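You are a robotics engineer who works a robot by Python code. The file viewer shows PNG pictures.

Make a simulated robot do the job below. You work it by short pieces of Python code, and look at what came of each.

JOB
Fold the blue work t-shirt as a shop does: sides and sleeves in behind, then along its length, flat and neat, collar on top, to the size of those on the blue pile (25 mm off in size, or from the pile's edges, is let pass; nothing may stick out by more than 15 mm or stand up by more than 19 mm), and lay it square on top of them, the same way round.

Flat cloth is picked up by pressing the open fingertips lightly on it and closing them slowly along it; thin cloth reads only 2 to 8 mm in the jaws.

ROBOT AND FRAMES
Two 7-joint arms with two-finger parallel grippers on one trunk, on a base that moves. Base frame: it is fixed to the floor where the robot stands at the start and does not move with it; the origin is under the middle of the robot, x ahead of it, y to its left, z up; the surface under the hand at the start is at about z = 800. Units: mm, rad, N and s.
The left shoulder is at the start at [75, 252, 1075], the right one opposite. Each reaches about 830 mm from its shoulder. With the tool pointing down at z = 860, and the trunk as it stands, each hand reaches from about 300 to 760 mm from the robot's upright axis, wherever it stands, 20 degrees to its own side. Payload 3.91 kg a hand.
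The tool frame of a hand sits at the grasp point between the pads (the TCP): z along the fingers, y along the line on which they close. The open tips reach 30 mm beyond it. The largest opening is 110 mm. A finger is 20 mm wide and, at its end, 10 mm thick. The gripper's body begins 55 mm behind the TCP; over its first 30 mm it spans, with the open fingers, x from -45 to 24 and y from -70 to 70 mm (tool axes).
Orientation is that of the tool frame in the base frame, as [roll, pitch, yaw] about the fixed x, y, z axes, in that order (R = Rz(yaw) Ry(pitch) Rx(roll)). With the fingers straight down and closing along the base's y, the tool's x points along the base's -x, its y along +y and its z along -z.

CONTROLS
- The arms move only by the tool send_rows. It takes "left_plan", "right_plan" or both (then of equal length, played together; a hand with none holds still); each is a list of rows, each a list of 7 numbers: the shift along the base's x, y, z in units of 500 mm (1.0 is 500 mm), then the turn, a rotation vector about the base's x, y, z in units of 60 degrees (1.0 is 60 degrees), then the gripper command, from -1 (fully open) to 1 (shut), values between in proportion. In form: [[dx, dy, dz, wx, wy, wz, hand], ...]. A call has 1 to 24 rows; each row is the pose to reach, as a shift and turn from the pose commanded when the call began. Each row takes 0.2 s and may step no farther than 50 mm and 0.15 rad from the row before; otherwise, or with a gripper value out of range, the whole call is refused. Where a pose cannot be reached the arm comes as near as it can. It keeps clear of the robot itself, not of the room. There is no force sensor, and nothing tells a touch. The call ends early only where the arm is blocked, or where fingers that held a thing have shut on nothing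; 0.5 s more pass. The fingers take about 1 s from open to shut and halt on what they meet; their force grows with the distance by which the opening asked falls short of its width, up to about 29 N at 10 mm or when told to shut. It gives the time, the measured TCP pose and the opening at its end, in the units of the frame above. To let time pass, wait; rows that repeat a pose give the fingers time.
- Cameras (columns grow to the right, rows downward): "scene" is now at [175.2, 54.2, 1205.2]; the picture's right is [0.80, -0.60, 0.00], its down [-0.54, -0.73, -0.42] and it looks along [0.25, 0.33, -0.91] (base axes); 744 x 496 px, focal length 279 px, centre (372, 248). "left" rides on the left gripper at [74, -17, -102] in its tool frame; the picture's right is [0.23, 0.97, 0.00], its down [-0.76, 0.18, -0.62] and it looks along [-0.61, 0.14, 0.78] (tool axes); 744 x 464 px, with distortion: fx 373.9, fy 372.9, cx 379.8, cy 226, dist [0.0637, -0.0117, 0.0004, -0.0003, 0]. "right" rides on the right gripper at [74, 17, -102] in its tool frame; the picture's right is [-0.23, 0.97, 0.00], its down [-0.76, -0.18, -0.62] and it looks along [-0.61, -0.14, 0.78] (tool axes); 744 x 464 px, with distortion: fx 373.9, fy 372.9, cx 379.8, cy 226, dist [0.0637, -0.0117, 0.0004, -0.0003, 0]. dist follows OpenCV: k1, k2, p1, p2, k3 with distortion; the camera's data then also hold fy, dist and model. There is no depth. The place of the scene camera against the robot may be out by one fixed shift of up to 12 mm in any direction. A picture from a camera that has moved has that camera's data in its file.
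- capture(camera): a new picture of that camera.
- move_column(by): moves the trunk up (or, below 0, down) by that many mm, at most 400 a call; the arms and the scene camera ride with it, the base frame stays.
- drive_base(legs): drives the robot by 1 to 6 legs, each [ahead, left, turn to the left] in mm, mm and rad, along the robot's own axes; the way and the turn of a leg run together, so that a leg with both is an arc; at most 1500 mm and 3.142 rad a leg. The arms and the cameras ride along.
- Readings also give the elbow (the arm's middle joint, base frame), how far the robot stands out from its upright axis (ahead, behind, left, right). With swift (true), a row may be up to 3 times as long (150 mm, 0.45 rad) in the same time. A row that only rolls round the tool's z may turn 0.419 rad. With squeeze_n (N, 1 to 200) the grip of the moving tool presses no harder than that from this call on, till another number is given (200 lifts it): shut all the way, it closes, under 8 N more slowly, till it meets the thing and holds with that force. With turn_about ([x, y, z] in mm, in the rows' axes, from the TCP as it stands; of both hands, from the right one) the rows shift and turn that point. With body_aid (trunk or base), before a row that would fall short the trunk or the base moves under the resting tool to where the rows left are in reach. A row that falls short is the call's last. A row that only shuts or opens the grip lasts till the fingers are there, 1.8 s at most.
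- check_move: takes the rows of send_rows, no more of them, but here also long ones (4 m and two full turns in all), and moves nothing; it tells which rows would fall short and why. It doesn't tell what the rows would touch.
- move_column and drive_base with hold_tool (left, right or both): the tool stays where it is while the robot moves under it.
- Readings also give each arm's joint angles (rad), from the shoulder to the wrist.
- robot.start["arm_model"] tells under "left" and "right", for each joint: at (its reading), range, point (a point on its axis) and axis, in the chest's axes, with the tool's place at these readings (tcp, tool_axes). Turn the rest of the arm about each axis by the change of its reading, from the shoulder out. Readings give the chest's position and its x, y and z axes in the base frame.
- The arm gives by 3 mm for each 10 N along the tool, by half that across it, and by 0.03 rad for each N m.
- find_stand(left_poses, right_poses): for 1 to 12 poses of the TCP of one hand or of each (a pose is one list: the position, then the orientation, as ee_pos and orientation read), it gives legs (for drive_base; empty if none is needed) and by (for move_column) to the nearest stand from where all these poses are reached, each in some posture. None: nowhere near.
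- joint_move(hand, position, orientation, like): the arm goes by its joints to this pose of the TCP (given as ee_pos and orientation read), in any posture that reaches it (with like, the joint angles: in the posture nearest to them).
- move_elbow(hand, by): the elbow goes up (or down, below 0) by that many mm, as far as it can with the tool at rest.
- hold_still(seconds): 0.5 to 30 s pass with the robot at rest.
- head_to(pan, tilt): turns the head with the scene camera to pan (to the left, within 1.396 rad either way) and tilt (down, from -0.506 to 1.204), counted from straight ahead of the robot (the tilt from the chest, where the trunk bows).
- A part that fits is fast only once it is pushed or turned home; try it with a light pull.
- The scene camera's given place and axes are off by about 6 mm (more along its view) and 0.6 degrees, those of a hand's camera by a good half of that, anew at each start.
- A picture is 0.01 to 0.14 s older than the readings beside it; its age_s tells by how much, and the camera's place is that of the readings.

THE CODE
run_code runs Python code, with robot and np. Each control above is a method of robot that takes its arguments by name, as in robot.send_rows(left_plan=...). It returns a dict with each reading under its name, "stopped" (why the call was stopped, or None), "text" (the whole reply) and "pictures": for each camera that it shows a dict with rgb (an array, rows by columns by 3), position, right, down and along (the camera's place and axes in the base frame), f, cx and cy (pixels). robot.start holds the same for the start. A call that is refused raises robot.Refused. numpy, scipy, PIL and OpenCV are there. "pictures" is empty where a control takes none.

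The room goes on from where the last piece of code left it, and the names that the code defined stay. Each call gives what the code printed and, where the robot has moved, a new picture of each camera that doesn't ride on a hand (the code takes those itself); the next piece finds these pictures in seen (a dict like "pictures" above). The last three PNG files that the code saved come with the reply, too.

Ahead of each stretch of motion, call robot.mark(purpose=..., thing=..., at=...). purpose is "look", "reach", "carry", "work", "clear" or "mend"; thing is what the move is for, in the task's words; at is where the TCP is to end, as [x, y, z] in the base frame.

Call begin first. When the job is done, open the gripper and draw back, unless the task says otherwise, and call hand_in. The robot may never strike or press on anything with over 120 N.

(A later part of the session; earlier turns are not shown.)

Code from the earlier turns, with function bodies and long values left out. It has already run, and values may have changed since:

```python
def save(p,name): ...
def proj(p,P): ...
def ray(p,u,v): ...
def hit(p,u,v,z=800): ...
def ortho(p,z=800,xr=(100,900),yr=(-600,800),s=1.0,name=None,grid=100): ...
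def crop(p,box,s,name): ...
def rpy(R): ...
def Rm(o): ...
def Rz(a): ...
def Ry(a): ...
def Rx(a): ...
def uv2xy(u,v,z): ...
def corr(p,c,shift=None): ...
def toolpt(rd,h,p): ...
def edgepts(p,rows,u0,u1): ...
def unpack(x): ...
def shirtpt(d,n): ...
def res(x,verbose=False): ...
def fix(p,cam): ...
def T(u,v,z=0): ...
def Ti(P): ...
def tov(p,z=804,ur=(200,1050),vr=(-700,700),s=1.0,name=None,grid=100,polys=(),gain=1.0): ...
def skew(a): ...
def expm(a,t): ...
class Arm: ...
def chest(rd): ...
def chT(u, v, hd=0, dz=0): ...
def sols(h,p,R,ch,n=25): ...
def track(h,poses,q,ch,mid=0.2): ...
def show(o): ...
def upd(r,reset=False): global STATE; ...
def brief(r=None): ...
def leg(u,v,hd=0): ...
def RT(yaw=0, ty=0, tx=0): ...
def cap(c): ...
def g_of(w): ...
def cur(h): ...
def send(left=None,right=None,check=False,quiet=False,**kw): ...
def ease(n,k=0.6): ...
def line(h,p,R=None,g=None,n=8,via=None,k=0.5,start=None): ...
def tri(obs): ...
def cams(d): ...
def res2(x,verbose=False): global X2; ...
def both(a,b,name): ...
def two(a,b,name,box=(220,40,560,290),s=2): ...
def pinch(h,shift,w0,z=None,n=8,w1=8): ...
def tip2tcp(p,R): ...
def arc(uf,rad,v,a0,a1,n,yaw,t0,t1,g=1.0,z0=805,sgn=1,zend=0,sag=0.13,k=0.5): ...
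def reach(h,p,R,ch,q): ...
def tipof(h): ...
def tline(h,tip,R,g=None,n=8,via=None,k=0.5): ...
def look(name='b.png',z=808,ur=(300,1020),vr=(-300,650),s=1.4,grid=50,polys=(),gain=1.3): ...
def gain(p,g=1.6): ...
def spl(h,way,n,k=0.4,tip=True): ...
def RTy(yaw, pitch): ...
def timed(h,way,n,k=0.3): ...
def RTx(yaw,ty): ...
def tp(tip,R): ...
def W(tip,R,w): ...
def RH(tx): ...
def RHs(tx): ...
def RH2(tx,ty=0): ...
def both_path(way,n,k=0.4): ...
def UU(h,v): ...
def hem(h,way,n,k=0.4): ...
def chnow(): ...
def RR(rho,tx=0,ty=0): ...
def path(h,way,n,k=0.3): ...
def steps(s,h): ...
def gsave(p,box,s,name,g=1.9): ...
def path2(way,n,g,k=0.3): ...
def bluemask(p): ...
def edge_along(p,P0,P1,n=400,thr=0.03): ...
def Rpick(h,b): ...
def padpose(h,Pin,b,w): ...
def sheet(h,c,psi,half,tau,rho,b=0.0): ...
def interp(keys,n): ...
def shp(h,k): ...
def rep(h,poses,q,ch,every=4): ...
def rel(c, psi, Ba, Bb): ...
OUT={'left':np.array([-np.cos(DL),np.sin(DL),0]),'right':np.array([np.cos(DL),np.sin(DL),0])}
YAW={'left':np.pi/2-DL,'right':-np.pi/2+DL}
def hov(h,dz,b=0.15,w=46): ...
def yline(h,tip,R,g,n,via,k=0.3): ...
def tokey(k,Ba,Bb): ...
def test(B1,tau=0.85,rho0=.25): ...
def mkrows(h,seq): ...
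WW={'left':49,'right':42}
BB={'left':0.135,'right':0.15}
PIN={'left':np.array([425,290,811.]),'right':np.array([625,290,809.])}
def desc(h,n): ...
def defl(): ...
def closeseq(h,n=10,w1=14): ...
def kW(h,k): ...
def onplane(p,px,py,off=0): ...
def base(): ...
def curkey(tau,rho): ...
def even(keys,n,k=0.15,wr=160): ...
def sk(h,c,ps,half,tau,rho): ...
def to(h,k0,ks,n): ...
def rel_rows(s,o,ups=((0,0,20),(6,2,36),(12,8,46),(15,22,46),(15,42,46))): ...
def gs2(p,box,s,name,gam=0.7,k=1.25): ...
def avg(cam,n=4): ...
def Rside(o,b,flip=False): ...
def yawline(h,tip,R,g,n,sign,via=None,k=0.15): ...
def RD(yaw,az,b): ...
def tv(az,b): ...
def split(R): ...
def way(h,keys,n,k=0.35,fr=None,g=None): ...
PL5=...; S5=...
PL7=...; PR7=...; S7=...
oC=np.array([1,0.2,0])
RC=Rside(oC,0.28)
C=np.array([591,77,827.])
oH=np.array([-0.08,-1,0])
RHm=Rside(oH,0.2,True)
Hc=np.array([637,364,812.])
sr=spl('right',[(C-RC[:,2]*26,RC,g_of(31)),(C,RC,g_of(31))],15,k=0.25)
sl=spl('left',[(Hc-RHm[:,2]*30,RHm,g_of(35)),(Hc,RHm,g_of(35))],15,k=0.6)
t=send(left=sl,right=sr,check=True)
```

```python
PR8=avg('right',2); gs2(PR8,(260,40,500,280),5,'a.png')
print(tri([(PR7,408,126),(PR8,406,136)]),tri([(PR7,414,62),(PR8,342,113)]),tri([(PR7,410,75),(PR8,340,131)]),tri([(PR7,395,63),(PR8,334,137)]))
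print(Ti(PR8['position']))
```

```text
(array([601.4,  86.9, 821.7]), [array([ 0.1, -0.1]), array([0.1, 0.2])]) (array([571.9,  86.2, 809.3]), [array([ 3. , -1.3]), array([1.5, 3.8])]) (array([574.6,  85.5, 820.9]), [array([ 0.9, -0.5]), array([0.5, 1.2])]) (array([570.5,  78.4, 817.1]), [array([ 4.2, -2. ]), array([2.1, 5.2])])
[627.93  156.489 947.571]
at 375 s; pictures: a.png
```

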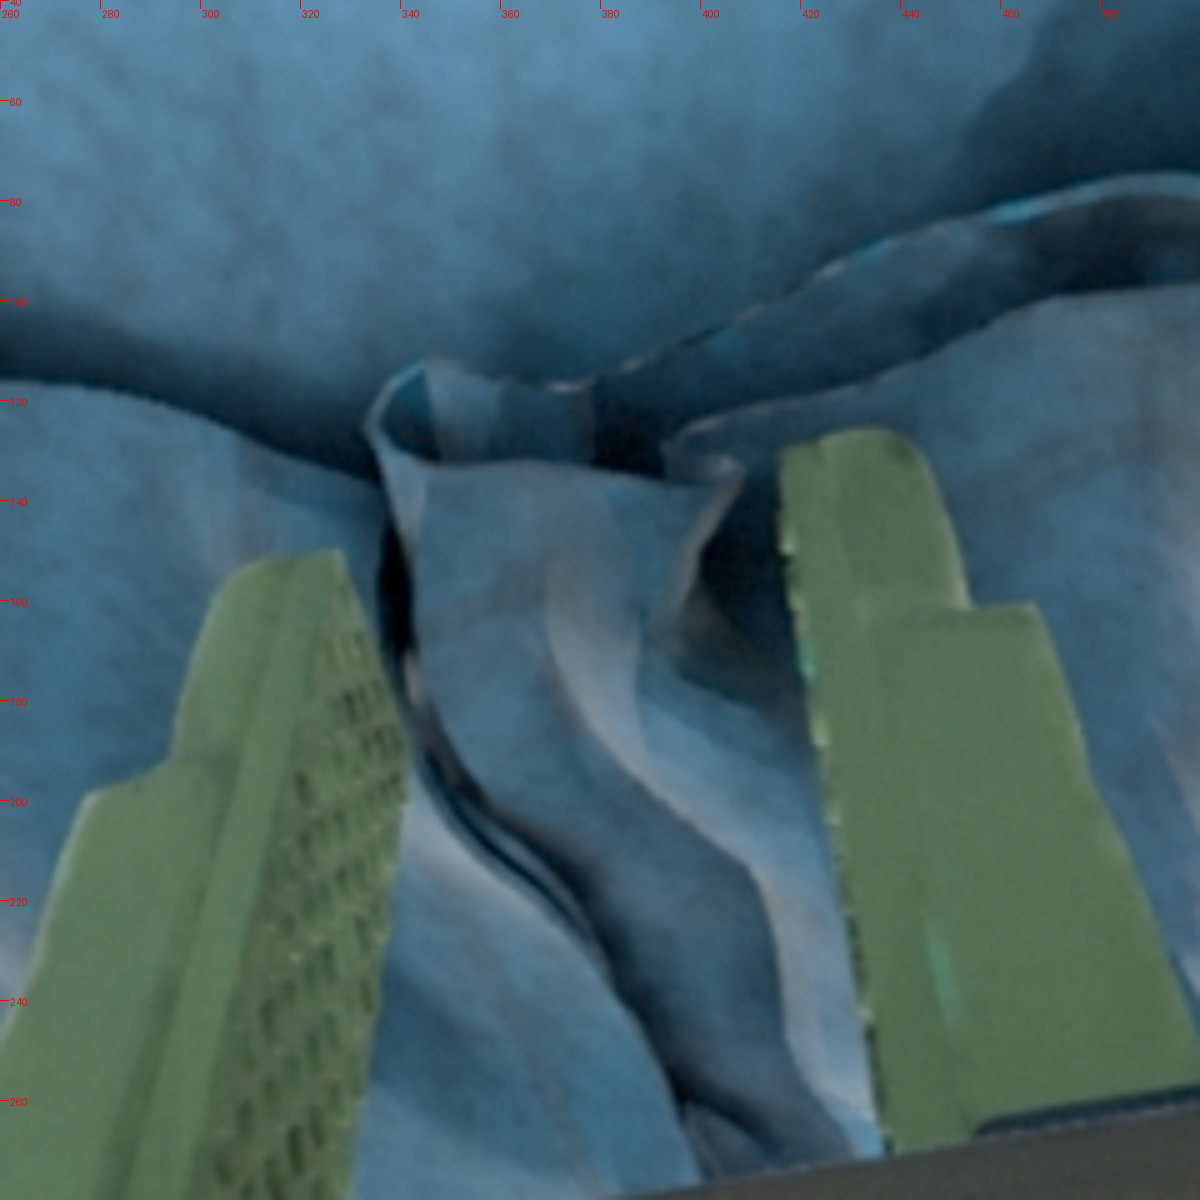

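```python
C2=np.array([595.5,79,817.])
sr=[W(C+(C2-C)*s,RC,29) for s in(0.5,1,1)]; sl=[W(Hc+[0,0,-0.5*s],RHm,35) for s in(0.5,1,1)]
sl+=[W(Hc+np.array([0,-1,-3.5])*s+[0,0,-.5],RHm,35-24*s) for s in np.arange(1,7)/6]+[W(Hc+[0,-1,-4],RHm,0)]
sr+=[W(C2+np.array([-2,0,-2.5])*s,RC,29-18*s) for s in np.arange(1,7)/6]+[W(C2+[-2,0,-2.5],RC,0)]
sl+=[W(Hc+[0,-1,-4]+np.array([4,16,40])*s,RHm,0) for s in ease(5)]
sr+=[W(C2+[-2,0,-2.5]+np.array([22,2,45])*s,RC,0) for s in ease(5)]
send(left=sl,right=sr)
pl=cap('left');pr=cap('right'); two(gain(pl,1.6),gain(pr,1.6),'a.png',box=(170,0,610,300))
S4=avg('scene',2); gs2(S4,(140,90,600,320),3.2,'c.png')
```

```text
t 408.0 stopped None base [ 54.1 125.4] 0.038 chest [91.3, 146.4, 1080.5]
  left [640.5 372.5 877.9] rot [ 0.197 -0.012 -0.082] w 3.1 q [2.358, 0.536, -1.953, 1.47, 1.656, -1.471, 0.775] elb [ 413.  538. 1129.]
  right [623.6  80.4 888.3] rot [-0.227  0.193 -1.362] w 3.1 q [2.253, 0.178, -1.805, 1.122, -1.175, 1.637, -0.827] elb [ 473. -142. 1106.]
at 408 s; pictures: scene, a.png, c.png
```

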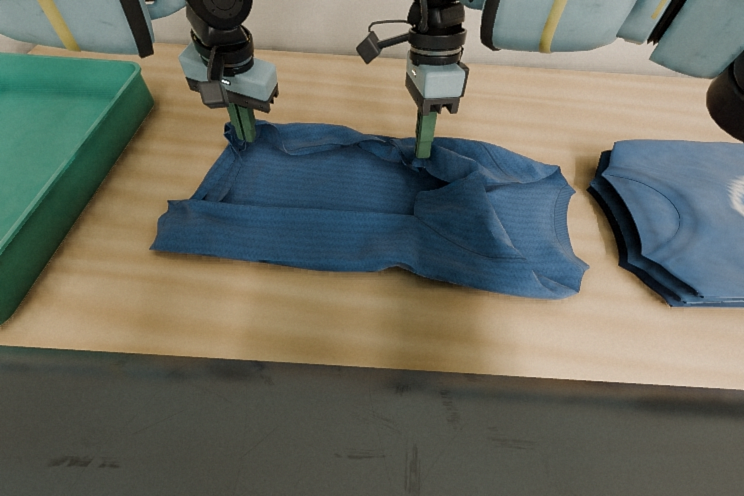

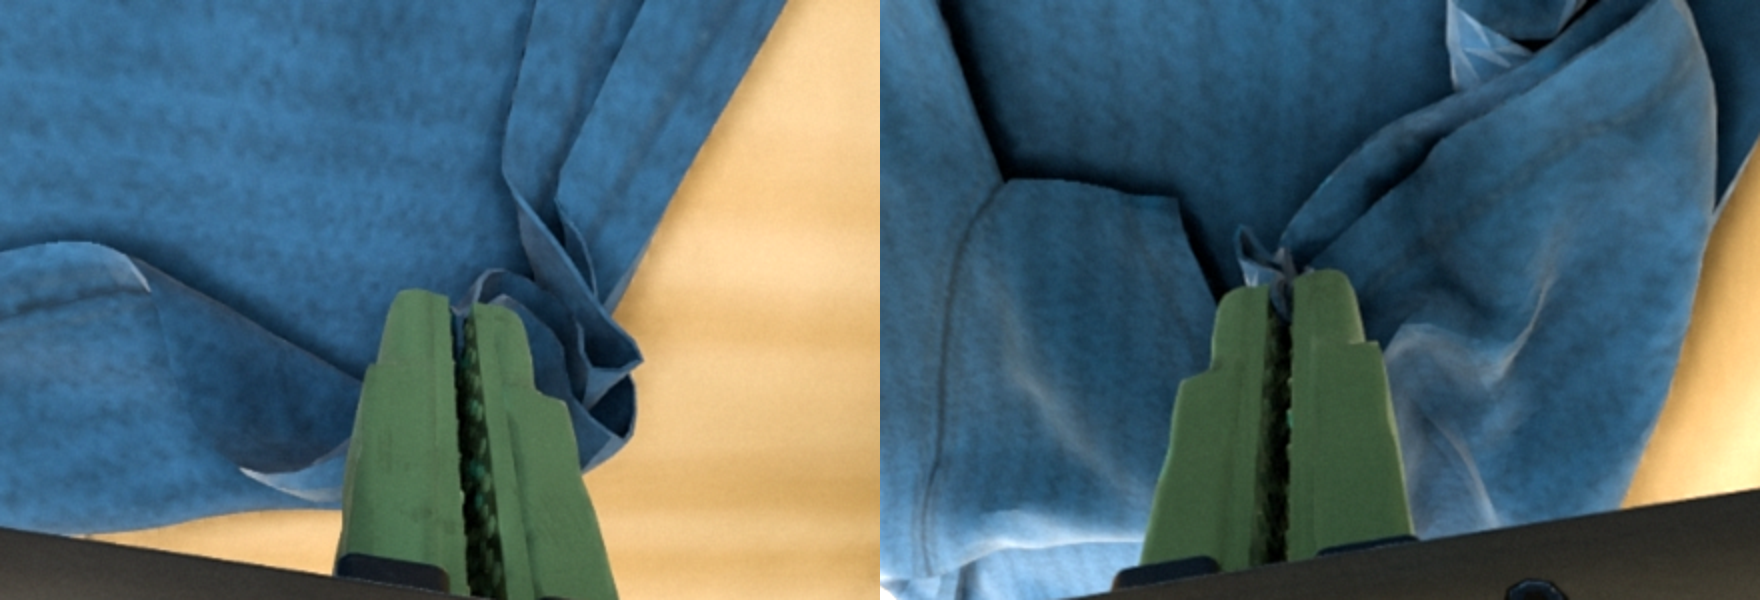

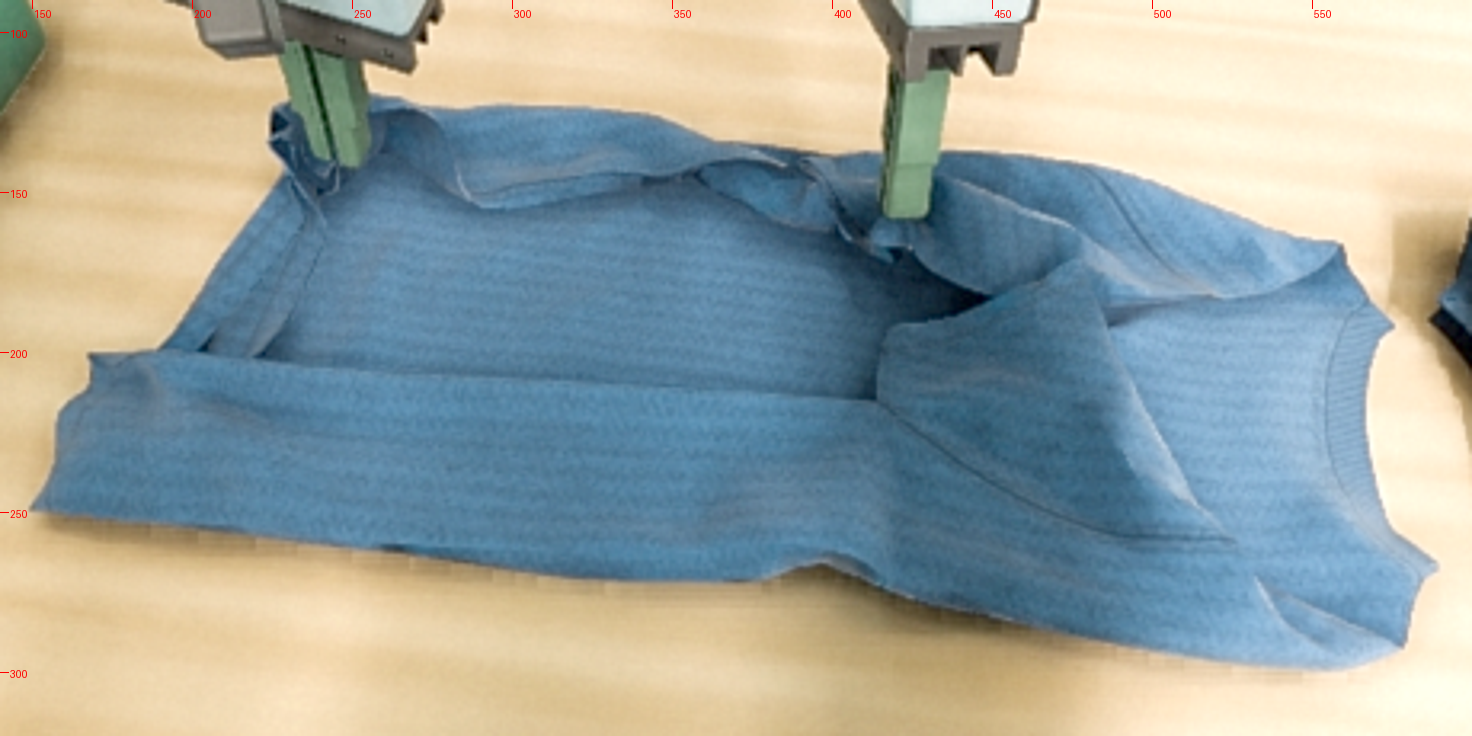

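```python
sl=way('left',[((665,420,880),-0.6,0.8,0.15),((690,470,897),-1.3,0,0.15)],12,0.25)
sr=way('right',[((680,55,900),-1.1,0.0,0.1),((688,-25,1008),-0.7,0.4,0.3)],12,0.25)
print(steps(sl,'left'),steps(sr,'right'))
t=send(left=sl,right=sr,check=True)
if 'every' in t:
    send(left=sl,right=sr)
    pl=cap('left');pr=cap('right'); both(gain(pl,1.5),gain(pr,1.5),'a.png')
    S4=avg('scene',2); gs2(S4,(120,0,620,320),3,'c.png')
```

```text
[11.06   0.123] [25.348  0.083]
every row is in reach
t 411.0 stopped None base [ 54.1 125.4] 0.038 chest [91.1, 146.7, 1081.4]
  left [685.4 469.1 926.8] rot [ 0.1   -0.129 -1.298] w 3.1 q [2.349, 0.745, -1.813, 1.319, 1.676, -1.396, -0.778] elb [ 375.  595. 1123.]
  right [ 679.7  -30.1 1037.1] rot [ 0.212 -0.219 -0.693] w 3.1 q [2.501, 0.597, -1.702, 1.473, -1.408, 1.421, -1.532] elb [ 419. -275. 1175.]
at 412 s; pictures: scene, a.png, c.png
```

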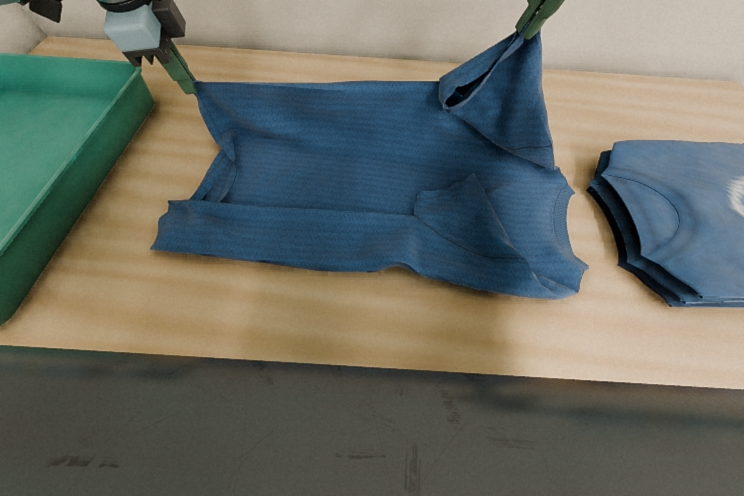

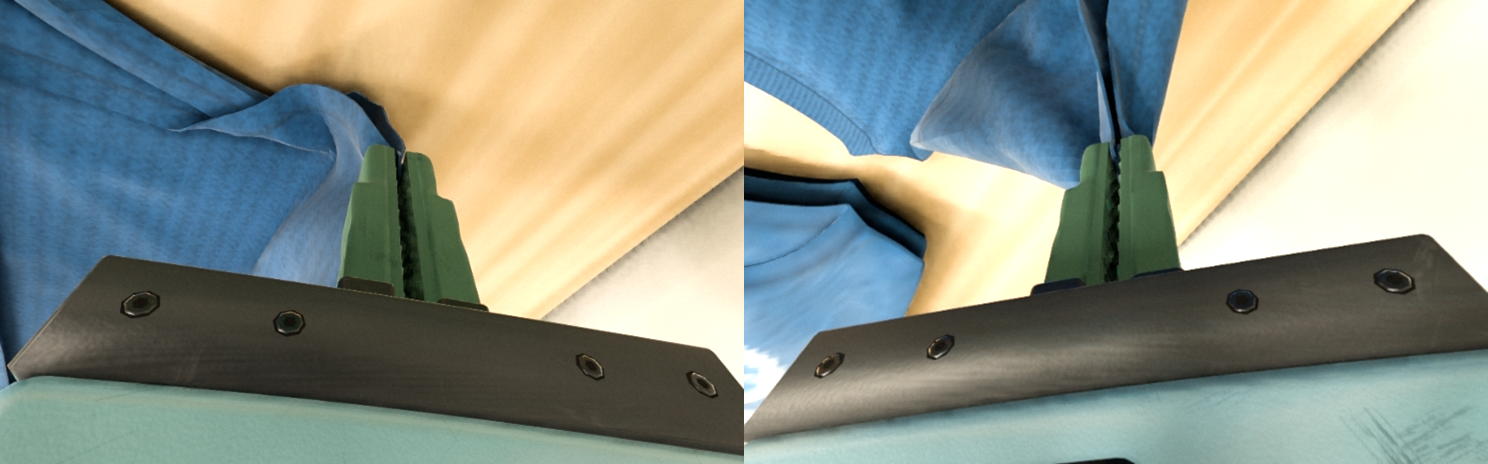

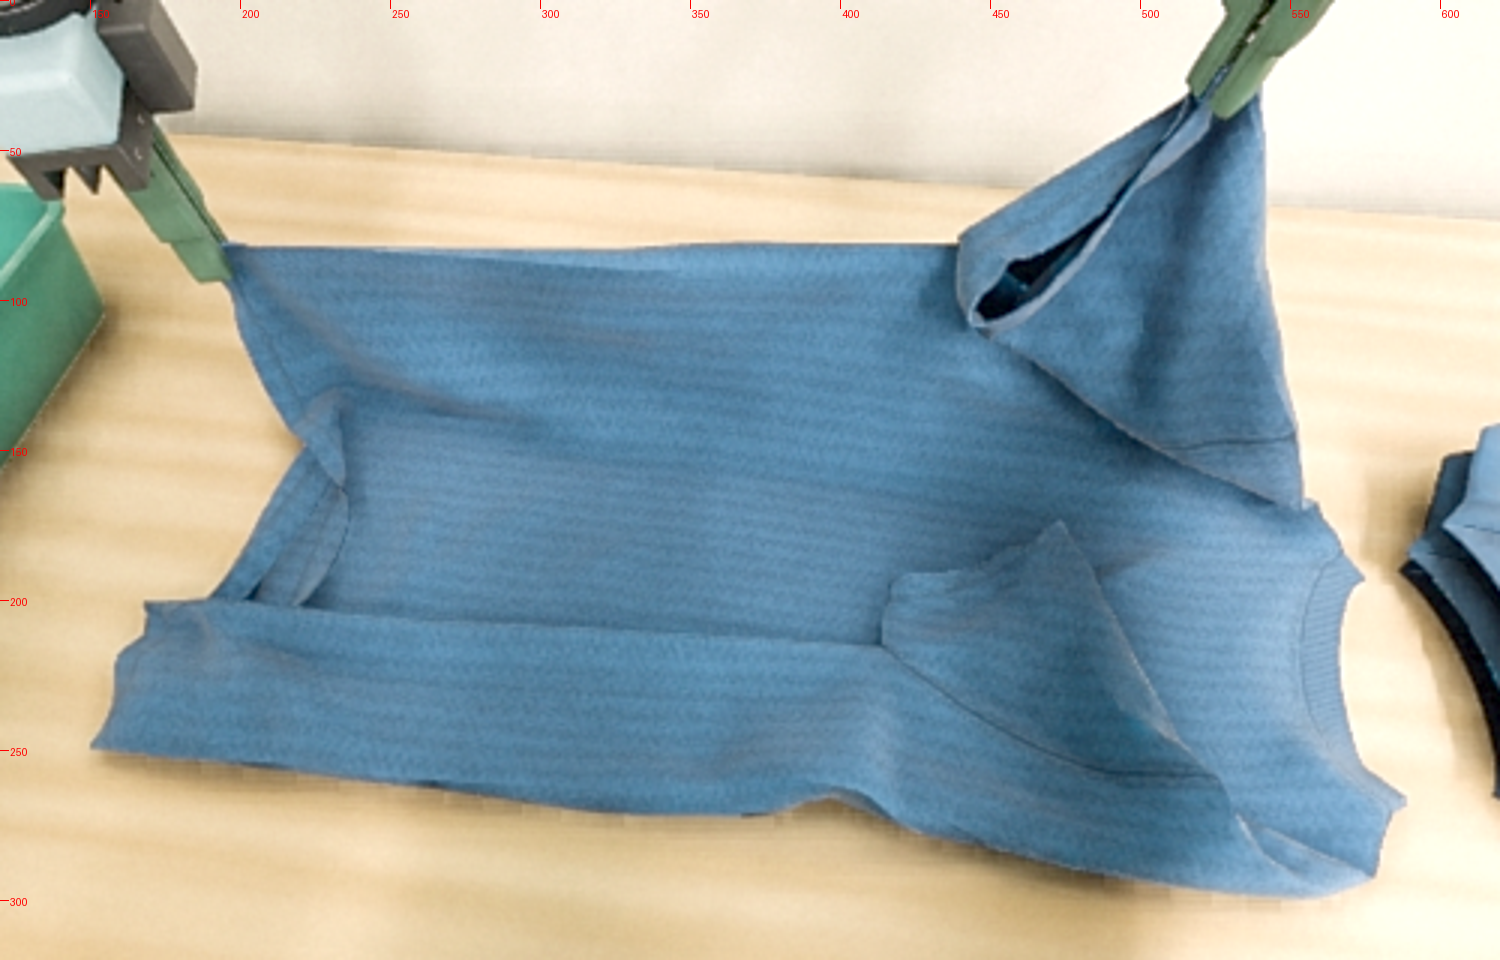

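```python
sl=way('left',[((772,497,885),-1.45,0,0.65)],9,0.5)
sr=way('right',[((785,-22,975),-0.7,0.1,0.7)],9,0.5)
t=send(left=sl,right=sr,check=True)
if 'every' in t:
    send(left=sl,right=sr)
    pl=cap('left');pr=cap('right'); both(gain(pl,1.5),gain(pr,1.5),'a.png')
    S4=avg('scene',2); gs2(S4,(120,0,620,320),3,'c.png')
```

```text
every row is in reach
t 414.2 stopped None base [ 54.1 125.4] 0.038 chest [90.7, 146.4, 1082.8]
  left [753.2 496.  909.3] rot [ 0.469 -0.53  -1.395] w 3.1 q [2.258, 0.84, -1.824, 1.4, 1.3, -0.888, -0.784] elb [ 358.  618. 1098.]
  right [765.8 -25.3 997.6] rot [ 0.314 -0.643 -0.671] w 3.1 q [2.402, 0.56, -1.787, 1.47, -1.89, 1.077, -1.372] elb [ 434. -263. 1148.]
at 415 s; pictures: scene, a.png, c.png
```

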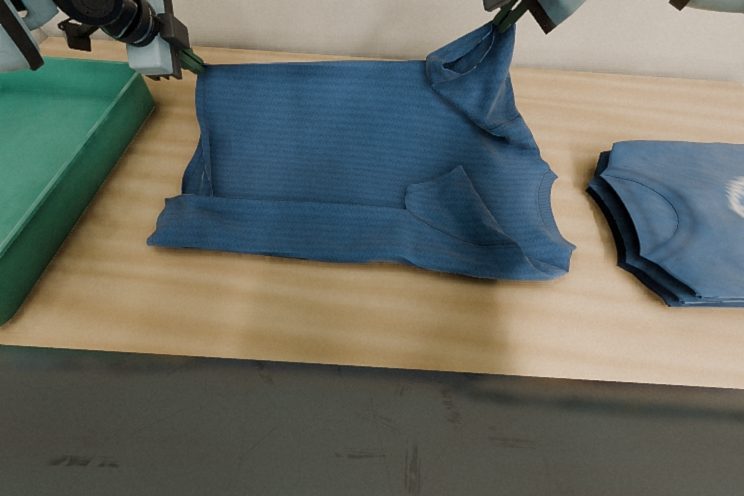

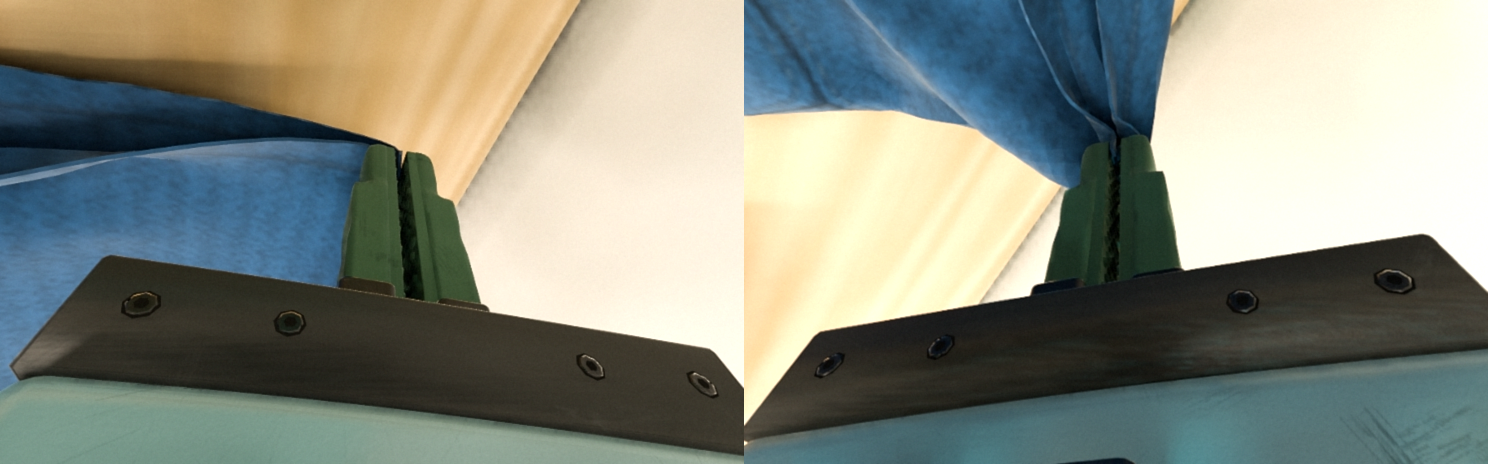

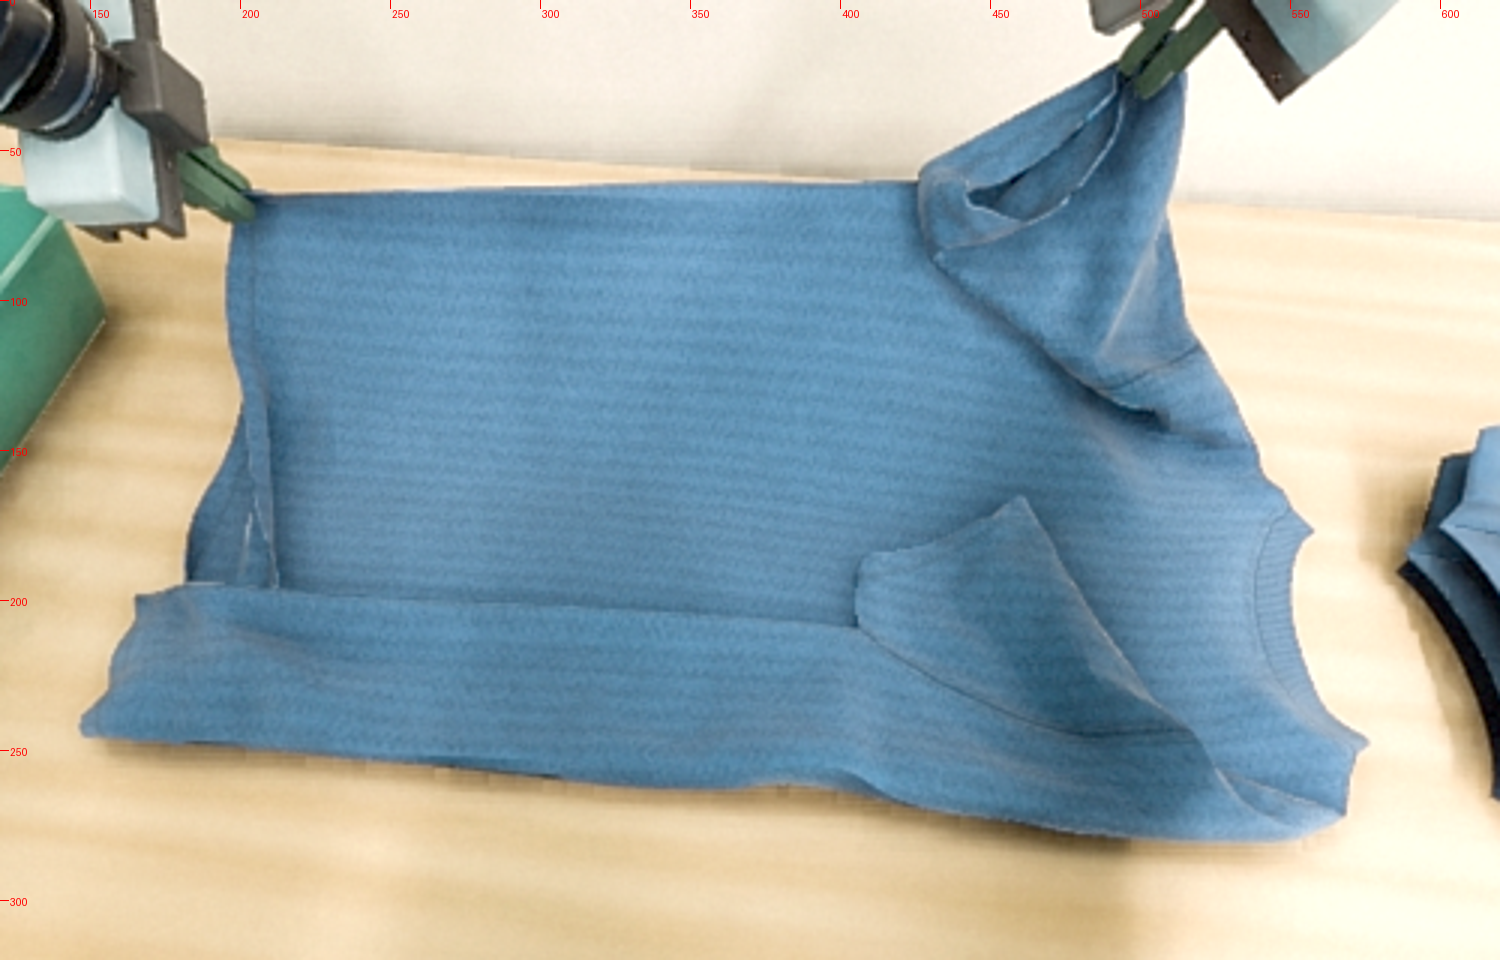

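```python
tov(S4,z=810,ur=(350,800),vr=(-250,560),s=1.8,grid=50,name='b.png',gain=1.5)
print([(v,round(edge_along(S4,(340,v,811),(500,v,811))[0])) for v in(-120,-80,-40,0,50,100,150,200,300,400,470)])
gs2(S4,(140,110,260,260),7,'c.png')
```

```text
[(-120, 436), (-80, 431), (-40, 429), (0, 430), (50, 434), (100, 441), (150, 438), (200, 433), (300, 436), (400, 435), (470, 435)]
at 415 s; pictures: b.png, c.png
```

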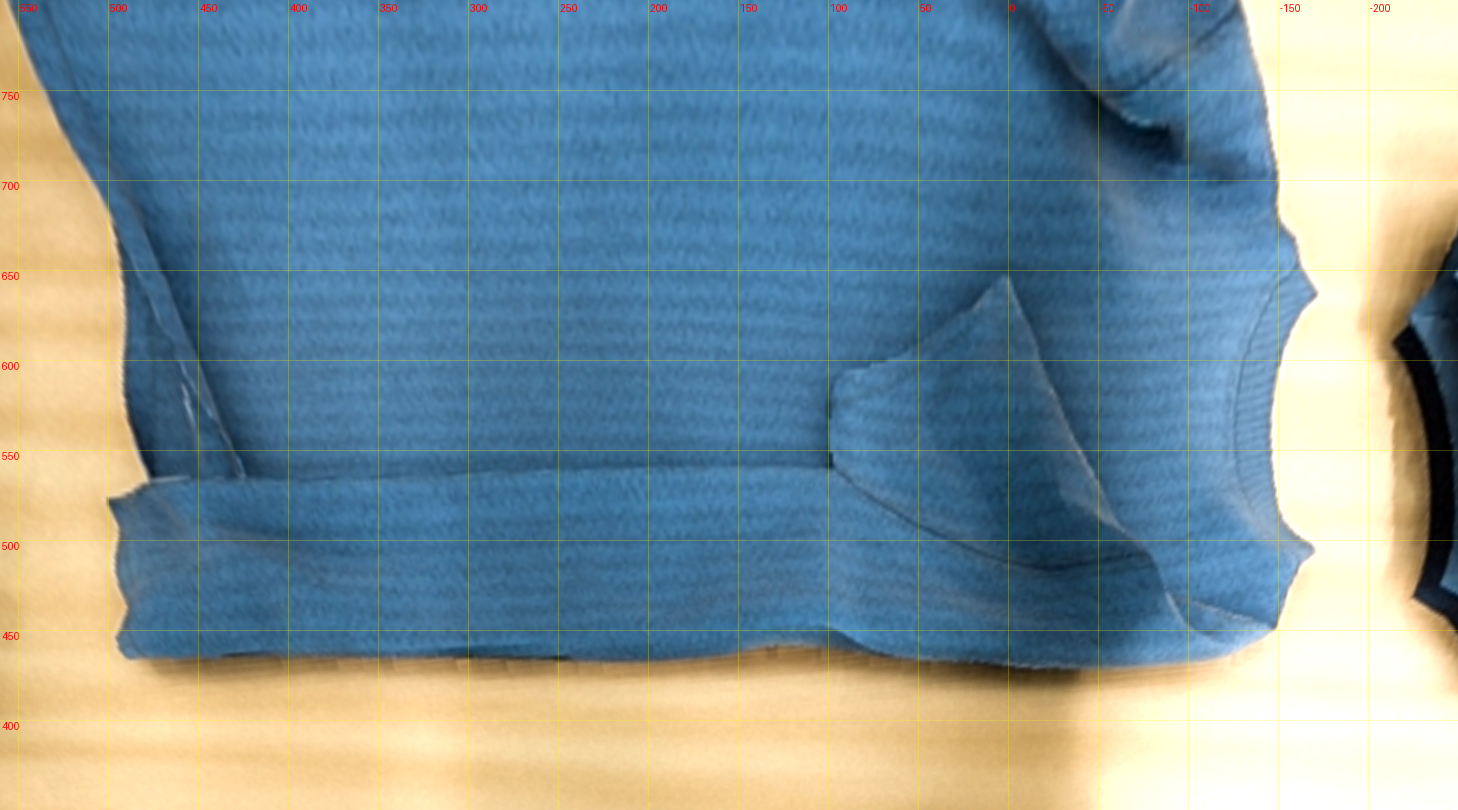

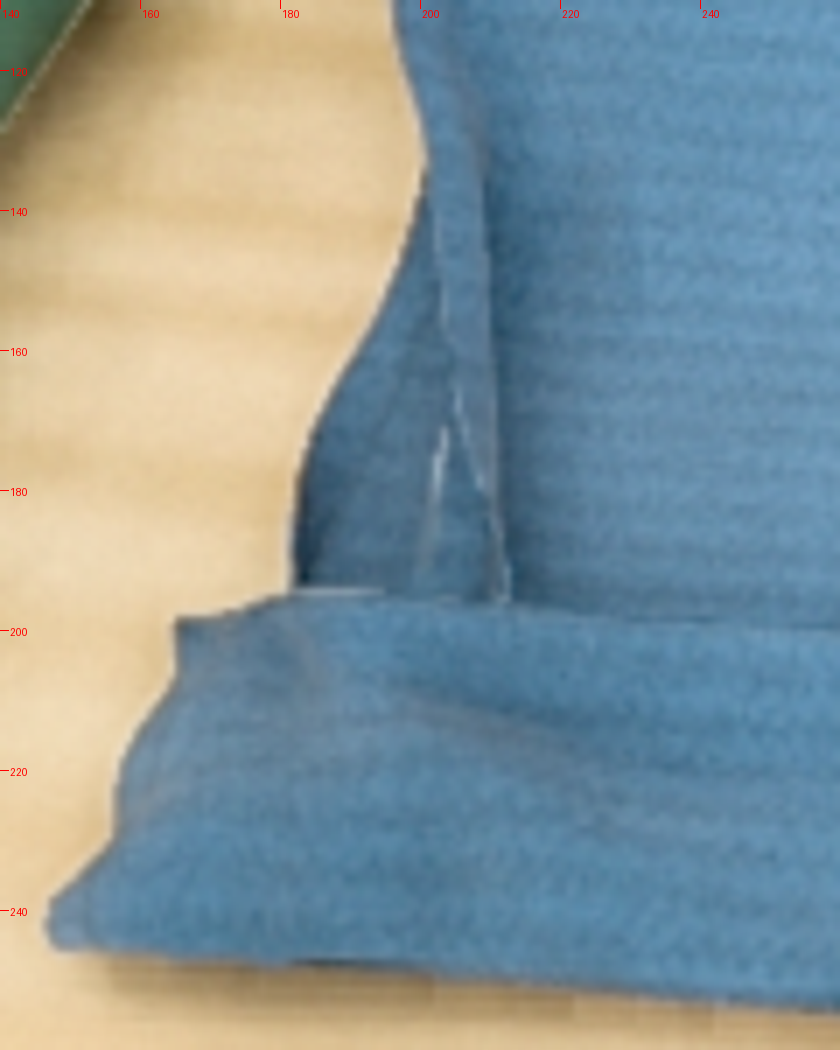

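```python
TG=[[(432,-150),(435,497)],[(702,-150),(697,497)]]
sl=way('left',[((703,487,905),-1.5,0,0.3),((655,482,868),-1.57,0,0.25),((617,480,833),-1.57,0,0.3)],21,0.3)
sr=way('right',[((703,-12,1015),-0.62,0.4,0.35),((602,-8,926),-0.57,0.9,0.35),((522,-6,846),-0.57,1.0,0.4)],21,0.3)
print(steps(sl,'left'),steps(sr,'right'))
t=send(left=sl,right=sr,check=True)
if 'every' in t:
    send(left=sl,right=sr)
    pl=cap('left');pr=cap('right'); both(gain(pl,1.5),gain(pr,1.5),'a.png')
    p=look('b.png',z=812,ur=(350,800),vr=(-250,560),s=1.8,polys=TG,gain=1.5)
```

```text
[10.971  0.057] [26.01   0.058]
every row is in reach
t 419.3 stopped None base [ 54.1 125.4] 0.038 chest [91.6, 146.5, 1080.5]
  left [607.8 479.  862.5] rot [ 0.236 -0.235 -1.555] w 3.1 q [2.318, 1.033, -1.897, 1.822, 1.408, -1.175, -0.77] elb [ 307.  659. 1098.]
  right [515.8 -17.4 873.9] rot [ 0.386 -0.116 -0.568] w 3.1 q [2.267, 0.935, -1.805, 2.224, -1.717, 1.049, -1.206] elb [ 369. -365. 1094.]
at 419 s; pictures: scene, a.png, b.png
```

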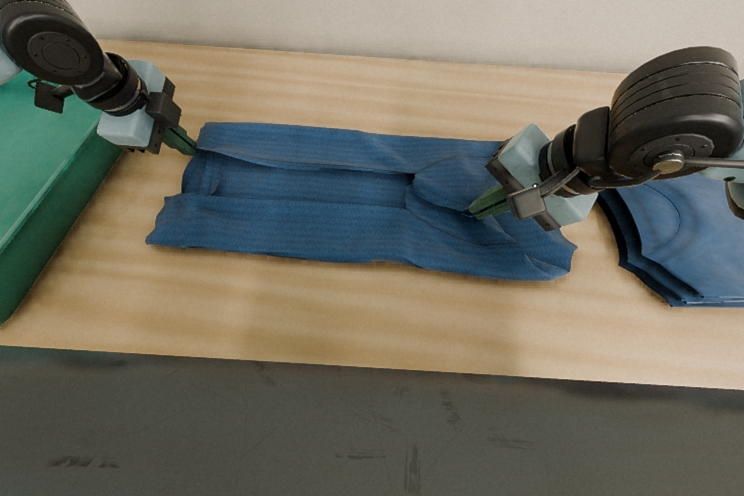

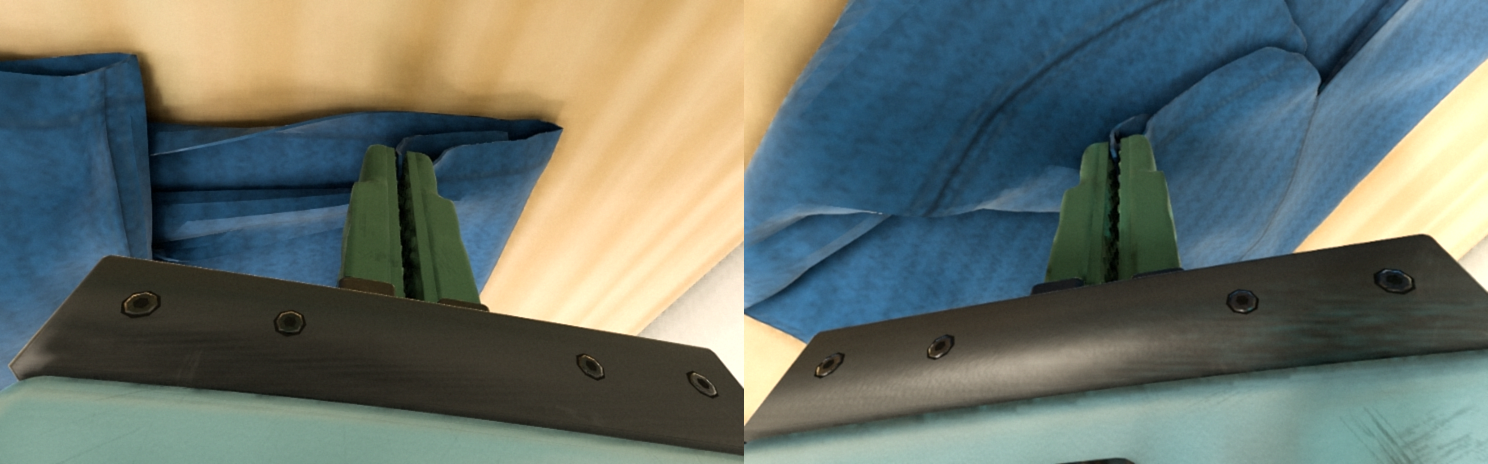

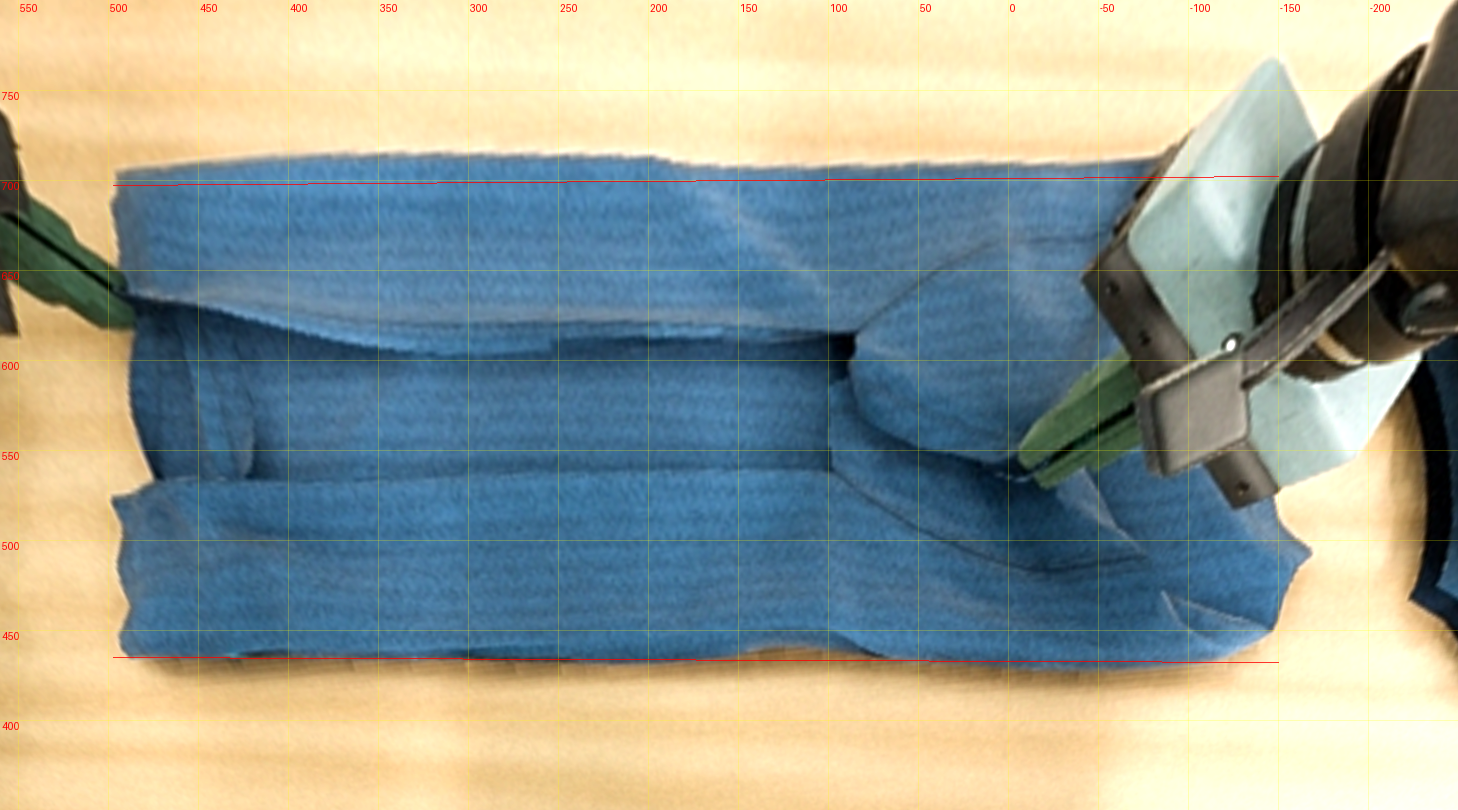

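```python
sl=way('left',[((608,482,814),-1.57,0,0.35)],4,0.6); sr=way('right',[((510,-8,826),-0.57,1.0,0.45)],4,0.6)
sl+=rel_rows(sl,(-1,0,0),((0,0,18),(4,2,30),(7,10,36),(8,30,36))); sr+=rel_rows(sr,(-0.6,-0.8,0),((0,0,18),(3,2,28),(6,12,32),(7,32,32)))
RLh=Rside((np.cos(.33),np.sin(.33)),0.1)
sl+=line('left',tip2tcp((670,480,930),RLh),RLh,g_of(36),n=8,via=(615,482,945),start=sl[-1],k=0.4)
Rt=RD(-1.0,1.3,0.45)
sr+=line('right',tip2tcp((440,-40,985),Rt),Rt,g_of(36),n=8,via=(480,-30,980),start=sr[-1],k=0.4)
print(steps(sl,'left'),steps(sr,'right'))
t=send(left=sl,right=sr,check=True)
if 'every' in t and max(steps(sl,'left')[1],steps(sr,'right')[1])<0.15:
    send(left=sl,right=sr)
    PL9=avg('left',2);PR9=avg('right',2);S9=avg('scene')
    both(gain(PL9,1.4),gain(PR9,1.4),'a.png'); tov(S9,z=812,ur=(350,800),vr=(-250,560),s=1.8,grid=50,polys=TG,name='b.png',gain=1.5)
```

```text
[20.025  0.084] [23.002  0.072]
every row is in reach
t 427.7 stopped None base [ 54.1 125.4] 0.038 chest [91.6, 146.2, 1081.0]
  left [672.8 479.6 960.8] rot [-0.088  0.06  -1.244] w 36.0 q [2.395, 0.641, -1.841, 1.061, 1.874, -1.66, -0.883] elb [ 393.  566. 1139.]
  right [ 436.2  -54.7 1012.1] rot [ 0.459  0.105 -0.988] w 34.6 q [2.543, 1.18, -1.6, 2.375, -1.182, 1.251, -0.887] elb [ 293. -414. 1132.]
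at 428 s; pictures: scene, a.png, b.png
```

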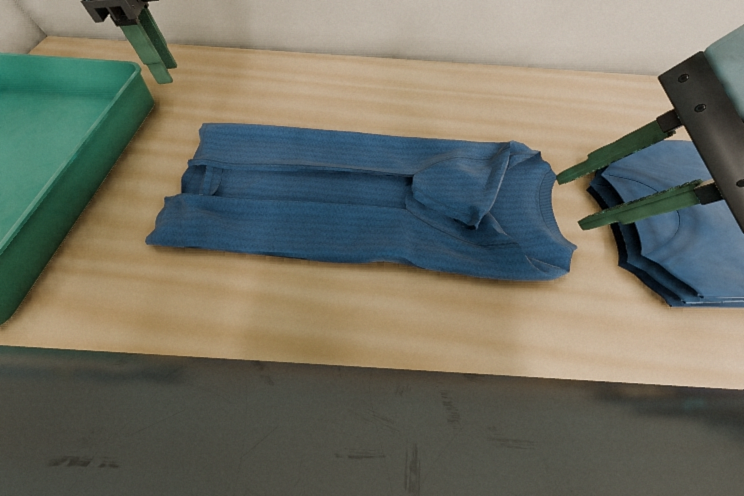

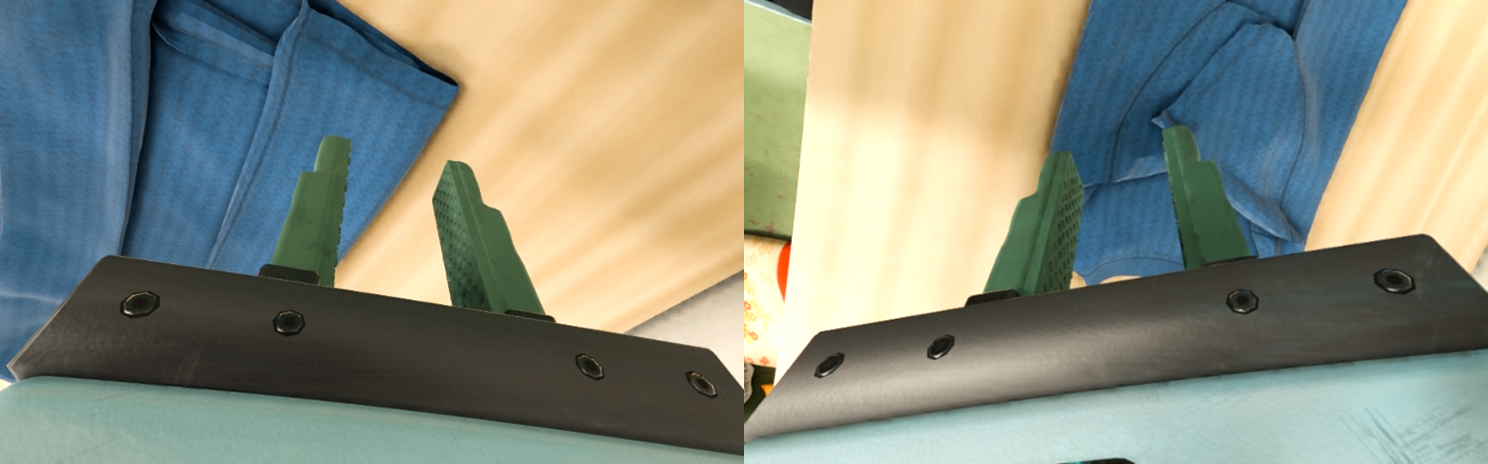

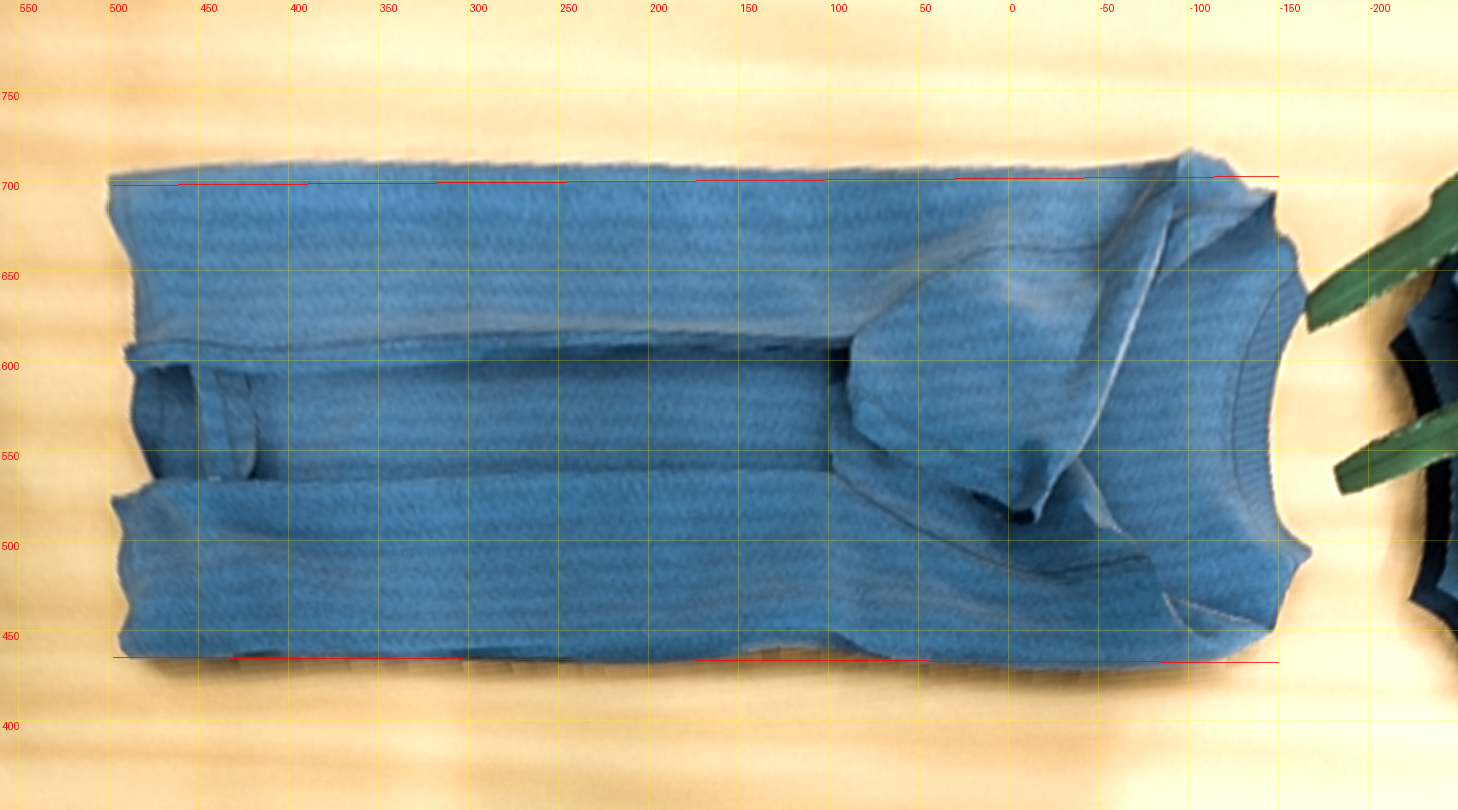

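```python
import inspect
print(OUT,YAW,PIN,WW,BB)
brief()
S10=avg('scene',6)
tov(S10,z=808,ur=(340,800),vr=(-280,600),s=1.6,grid=50,name='b.png',gain=1.5)
gsave(S10,(0,0,744,496),1.8,'a.png')
```

```text
{'left': array([-0.946,  0.324,  0.   ]), 'right': array([0.946, 0.324, 0.   ])} {'left': 1.2407963267948965, 'right': -1.2407963267948965} {'left': array([425., 290., 811.]), 'right': array([625., 290., 809.])} {'left': 49, 'right': 42} {'left': 0.135, 'right': 0.15}
t 427.7 stopped None base [ 54.1 125.4] 0.038 chest [91.6, 146.2, 1081.0]
  left [672.8 479.6 960.8] rot [-0.088  0.06  -1.244] w 36.0 q [2.395, 0.641, -1.841, 1.061, 1.874, -1.66, -0.883] elb [ 393.  566. 1139.]
  right [ 436.2  -54.7 1012.1] rot [ 0.459  0.105 -0.988] w 34.6 q [2.543, 1.18, -1.6, 2.375, -1.182, 1.251, -0.887] elb [ 293. -414. 1132.]
at 428 s; pictures: b.png, a.png
```

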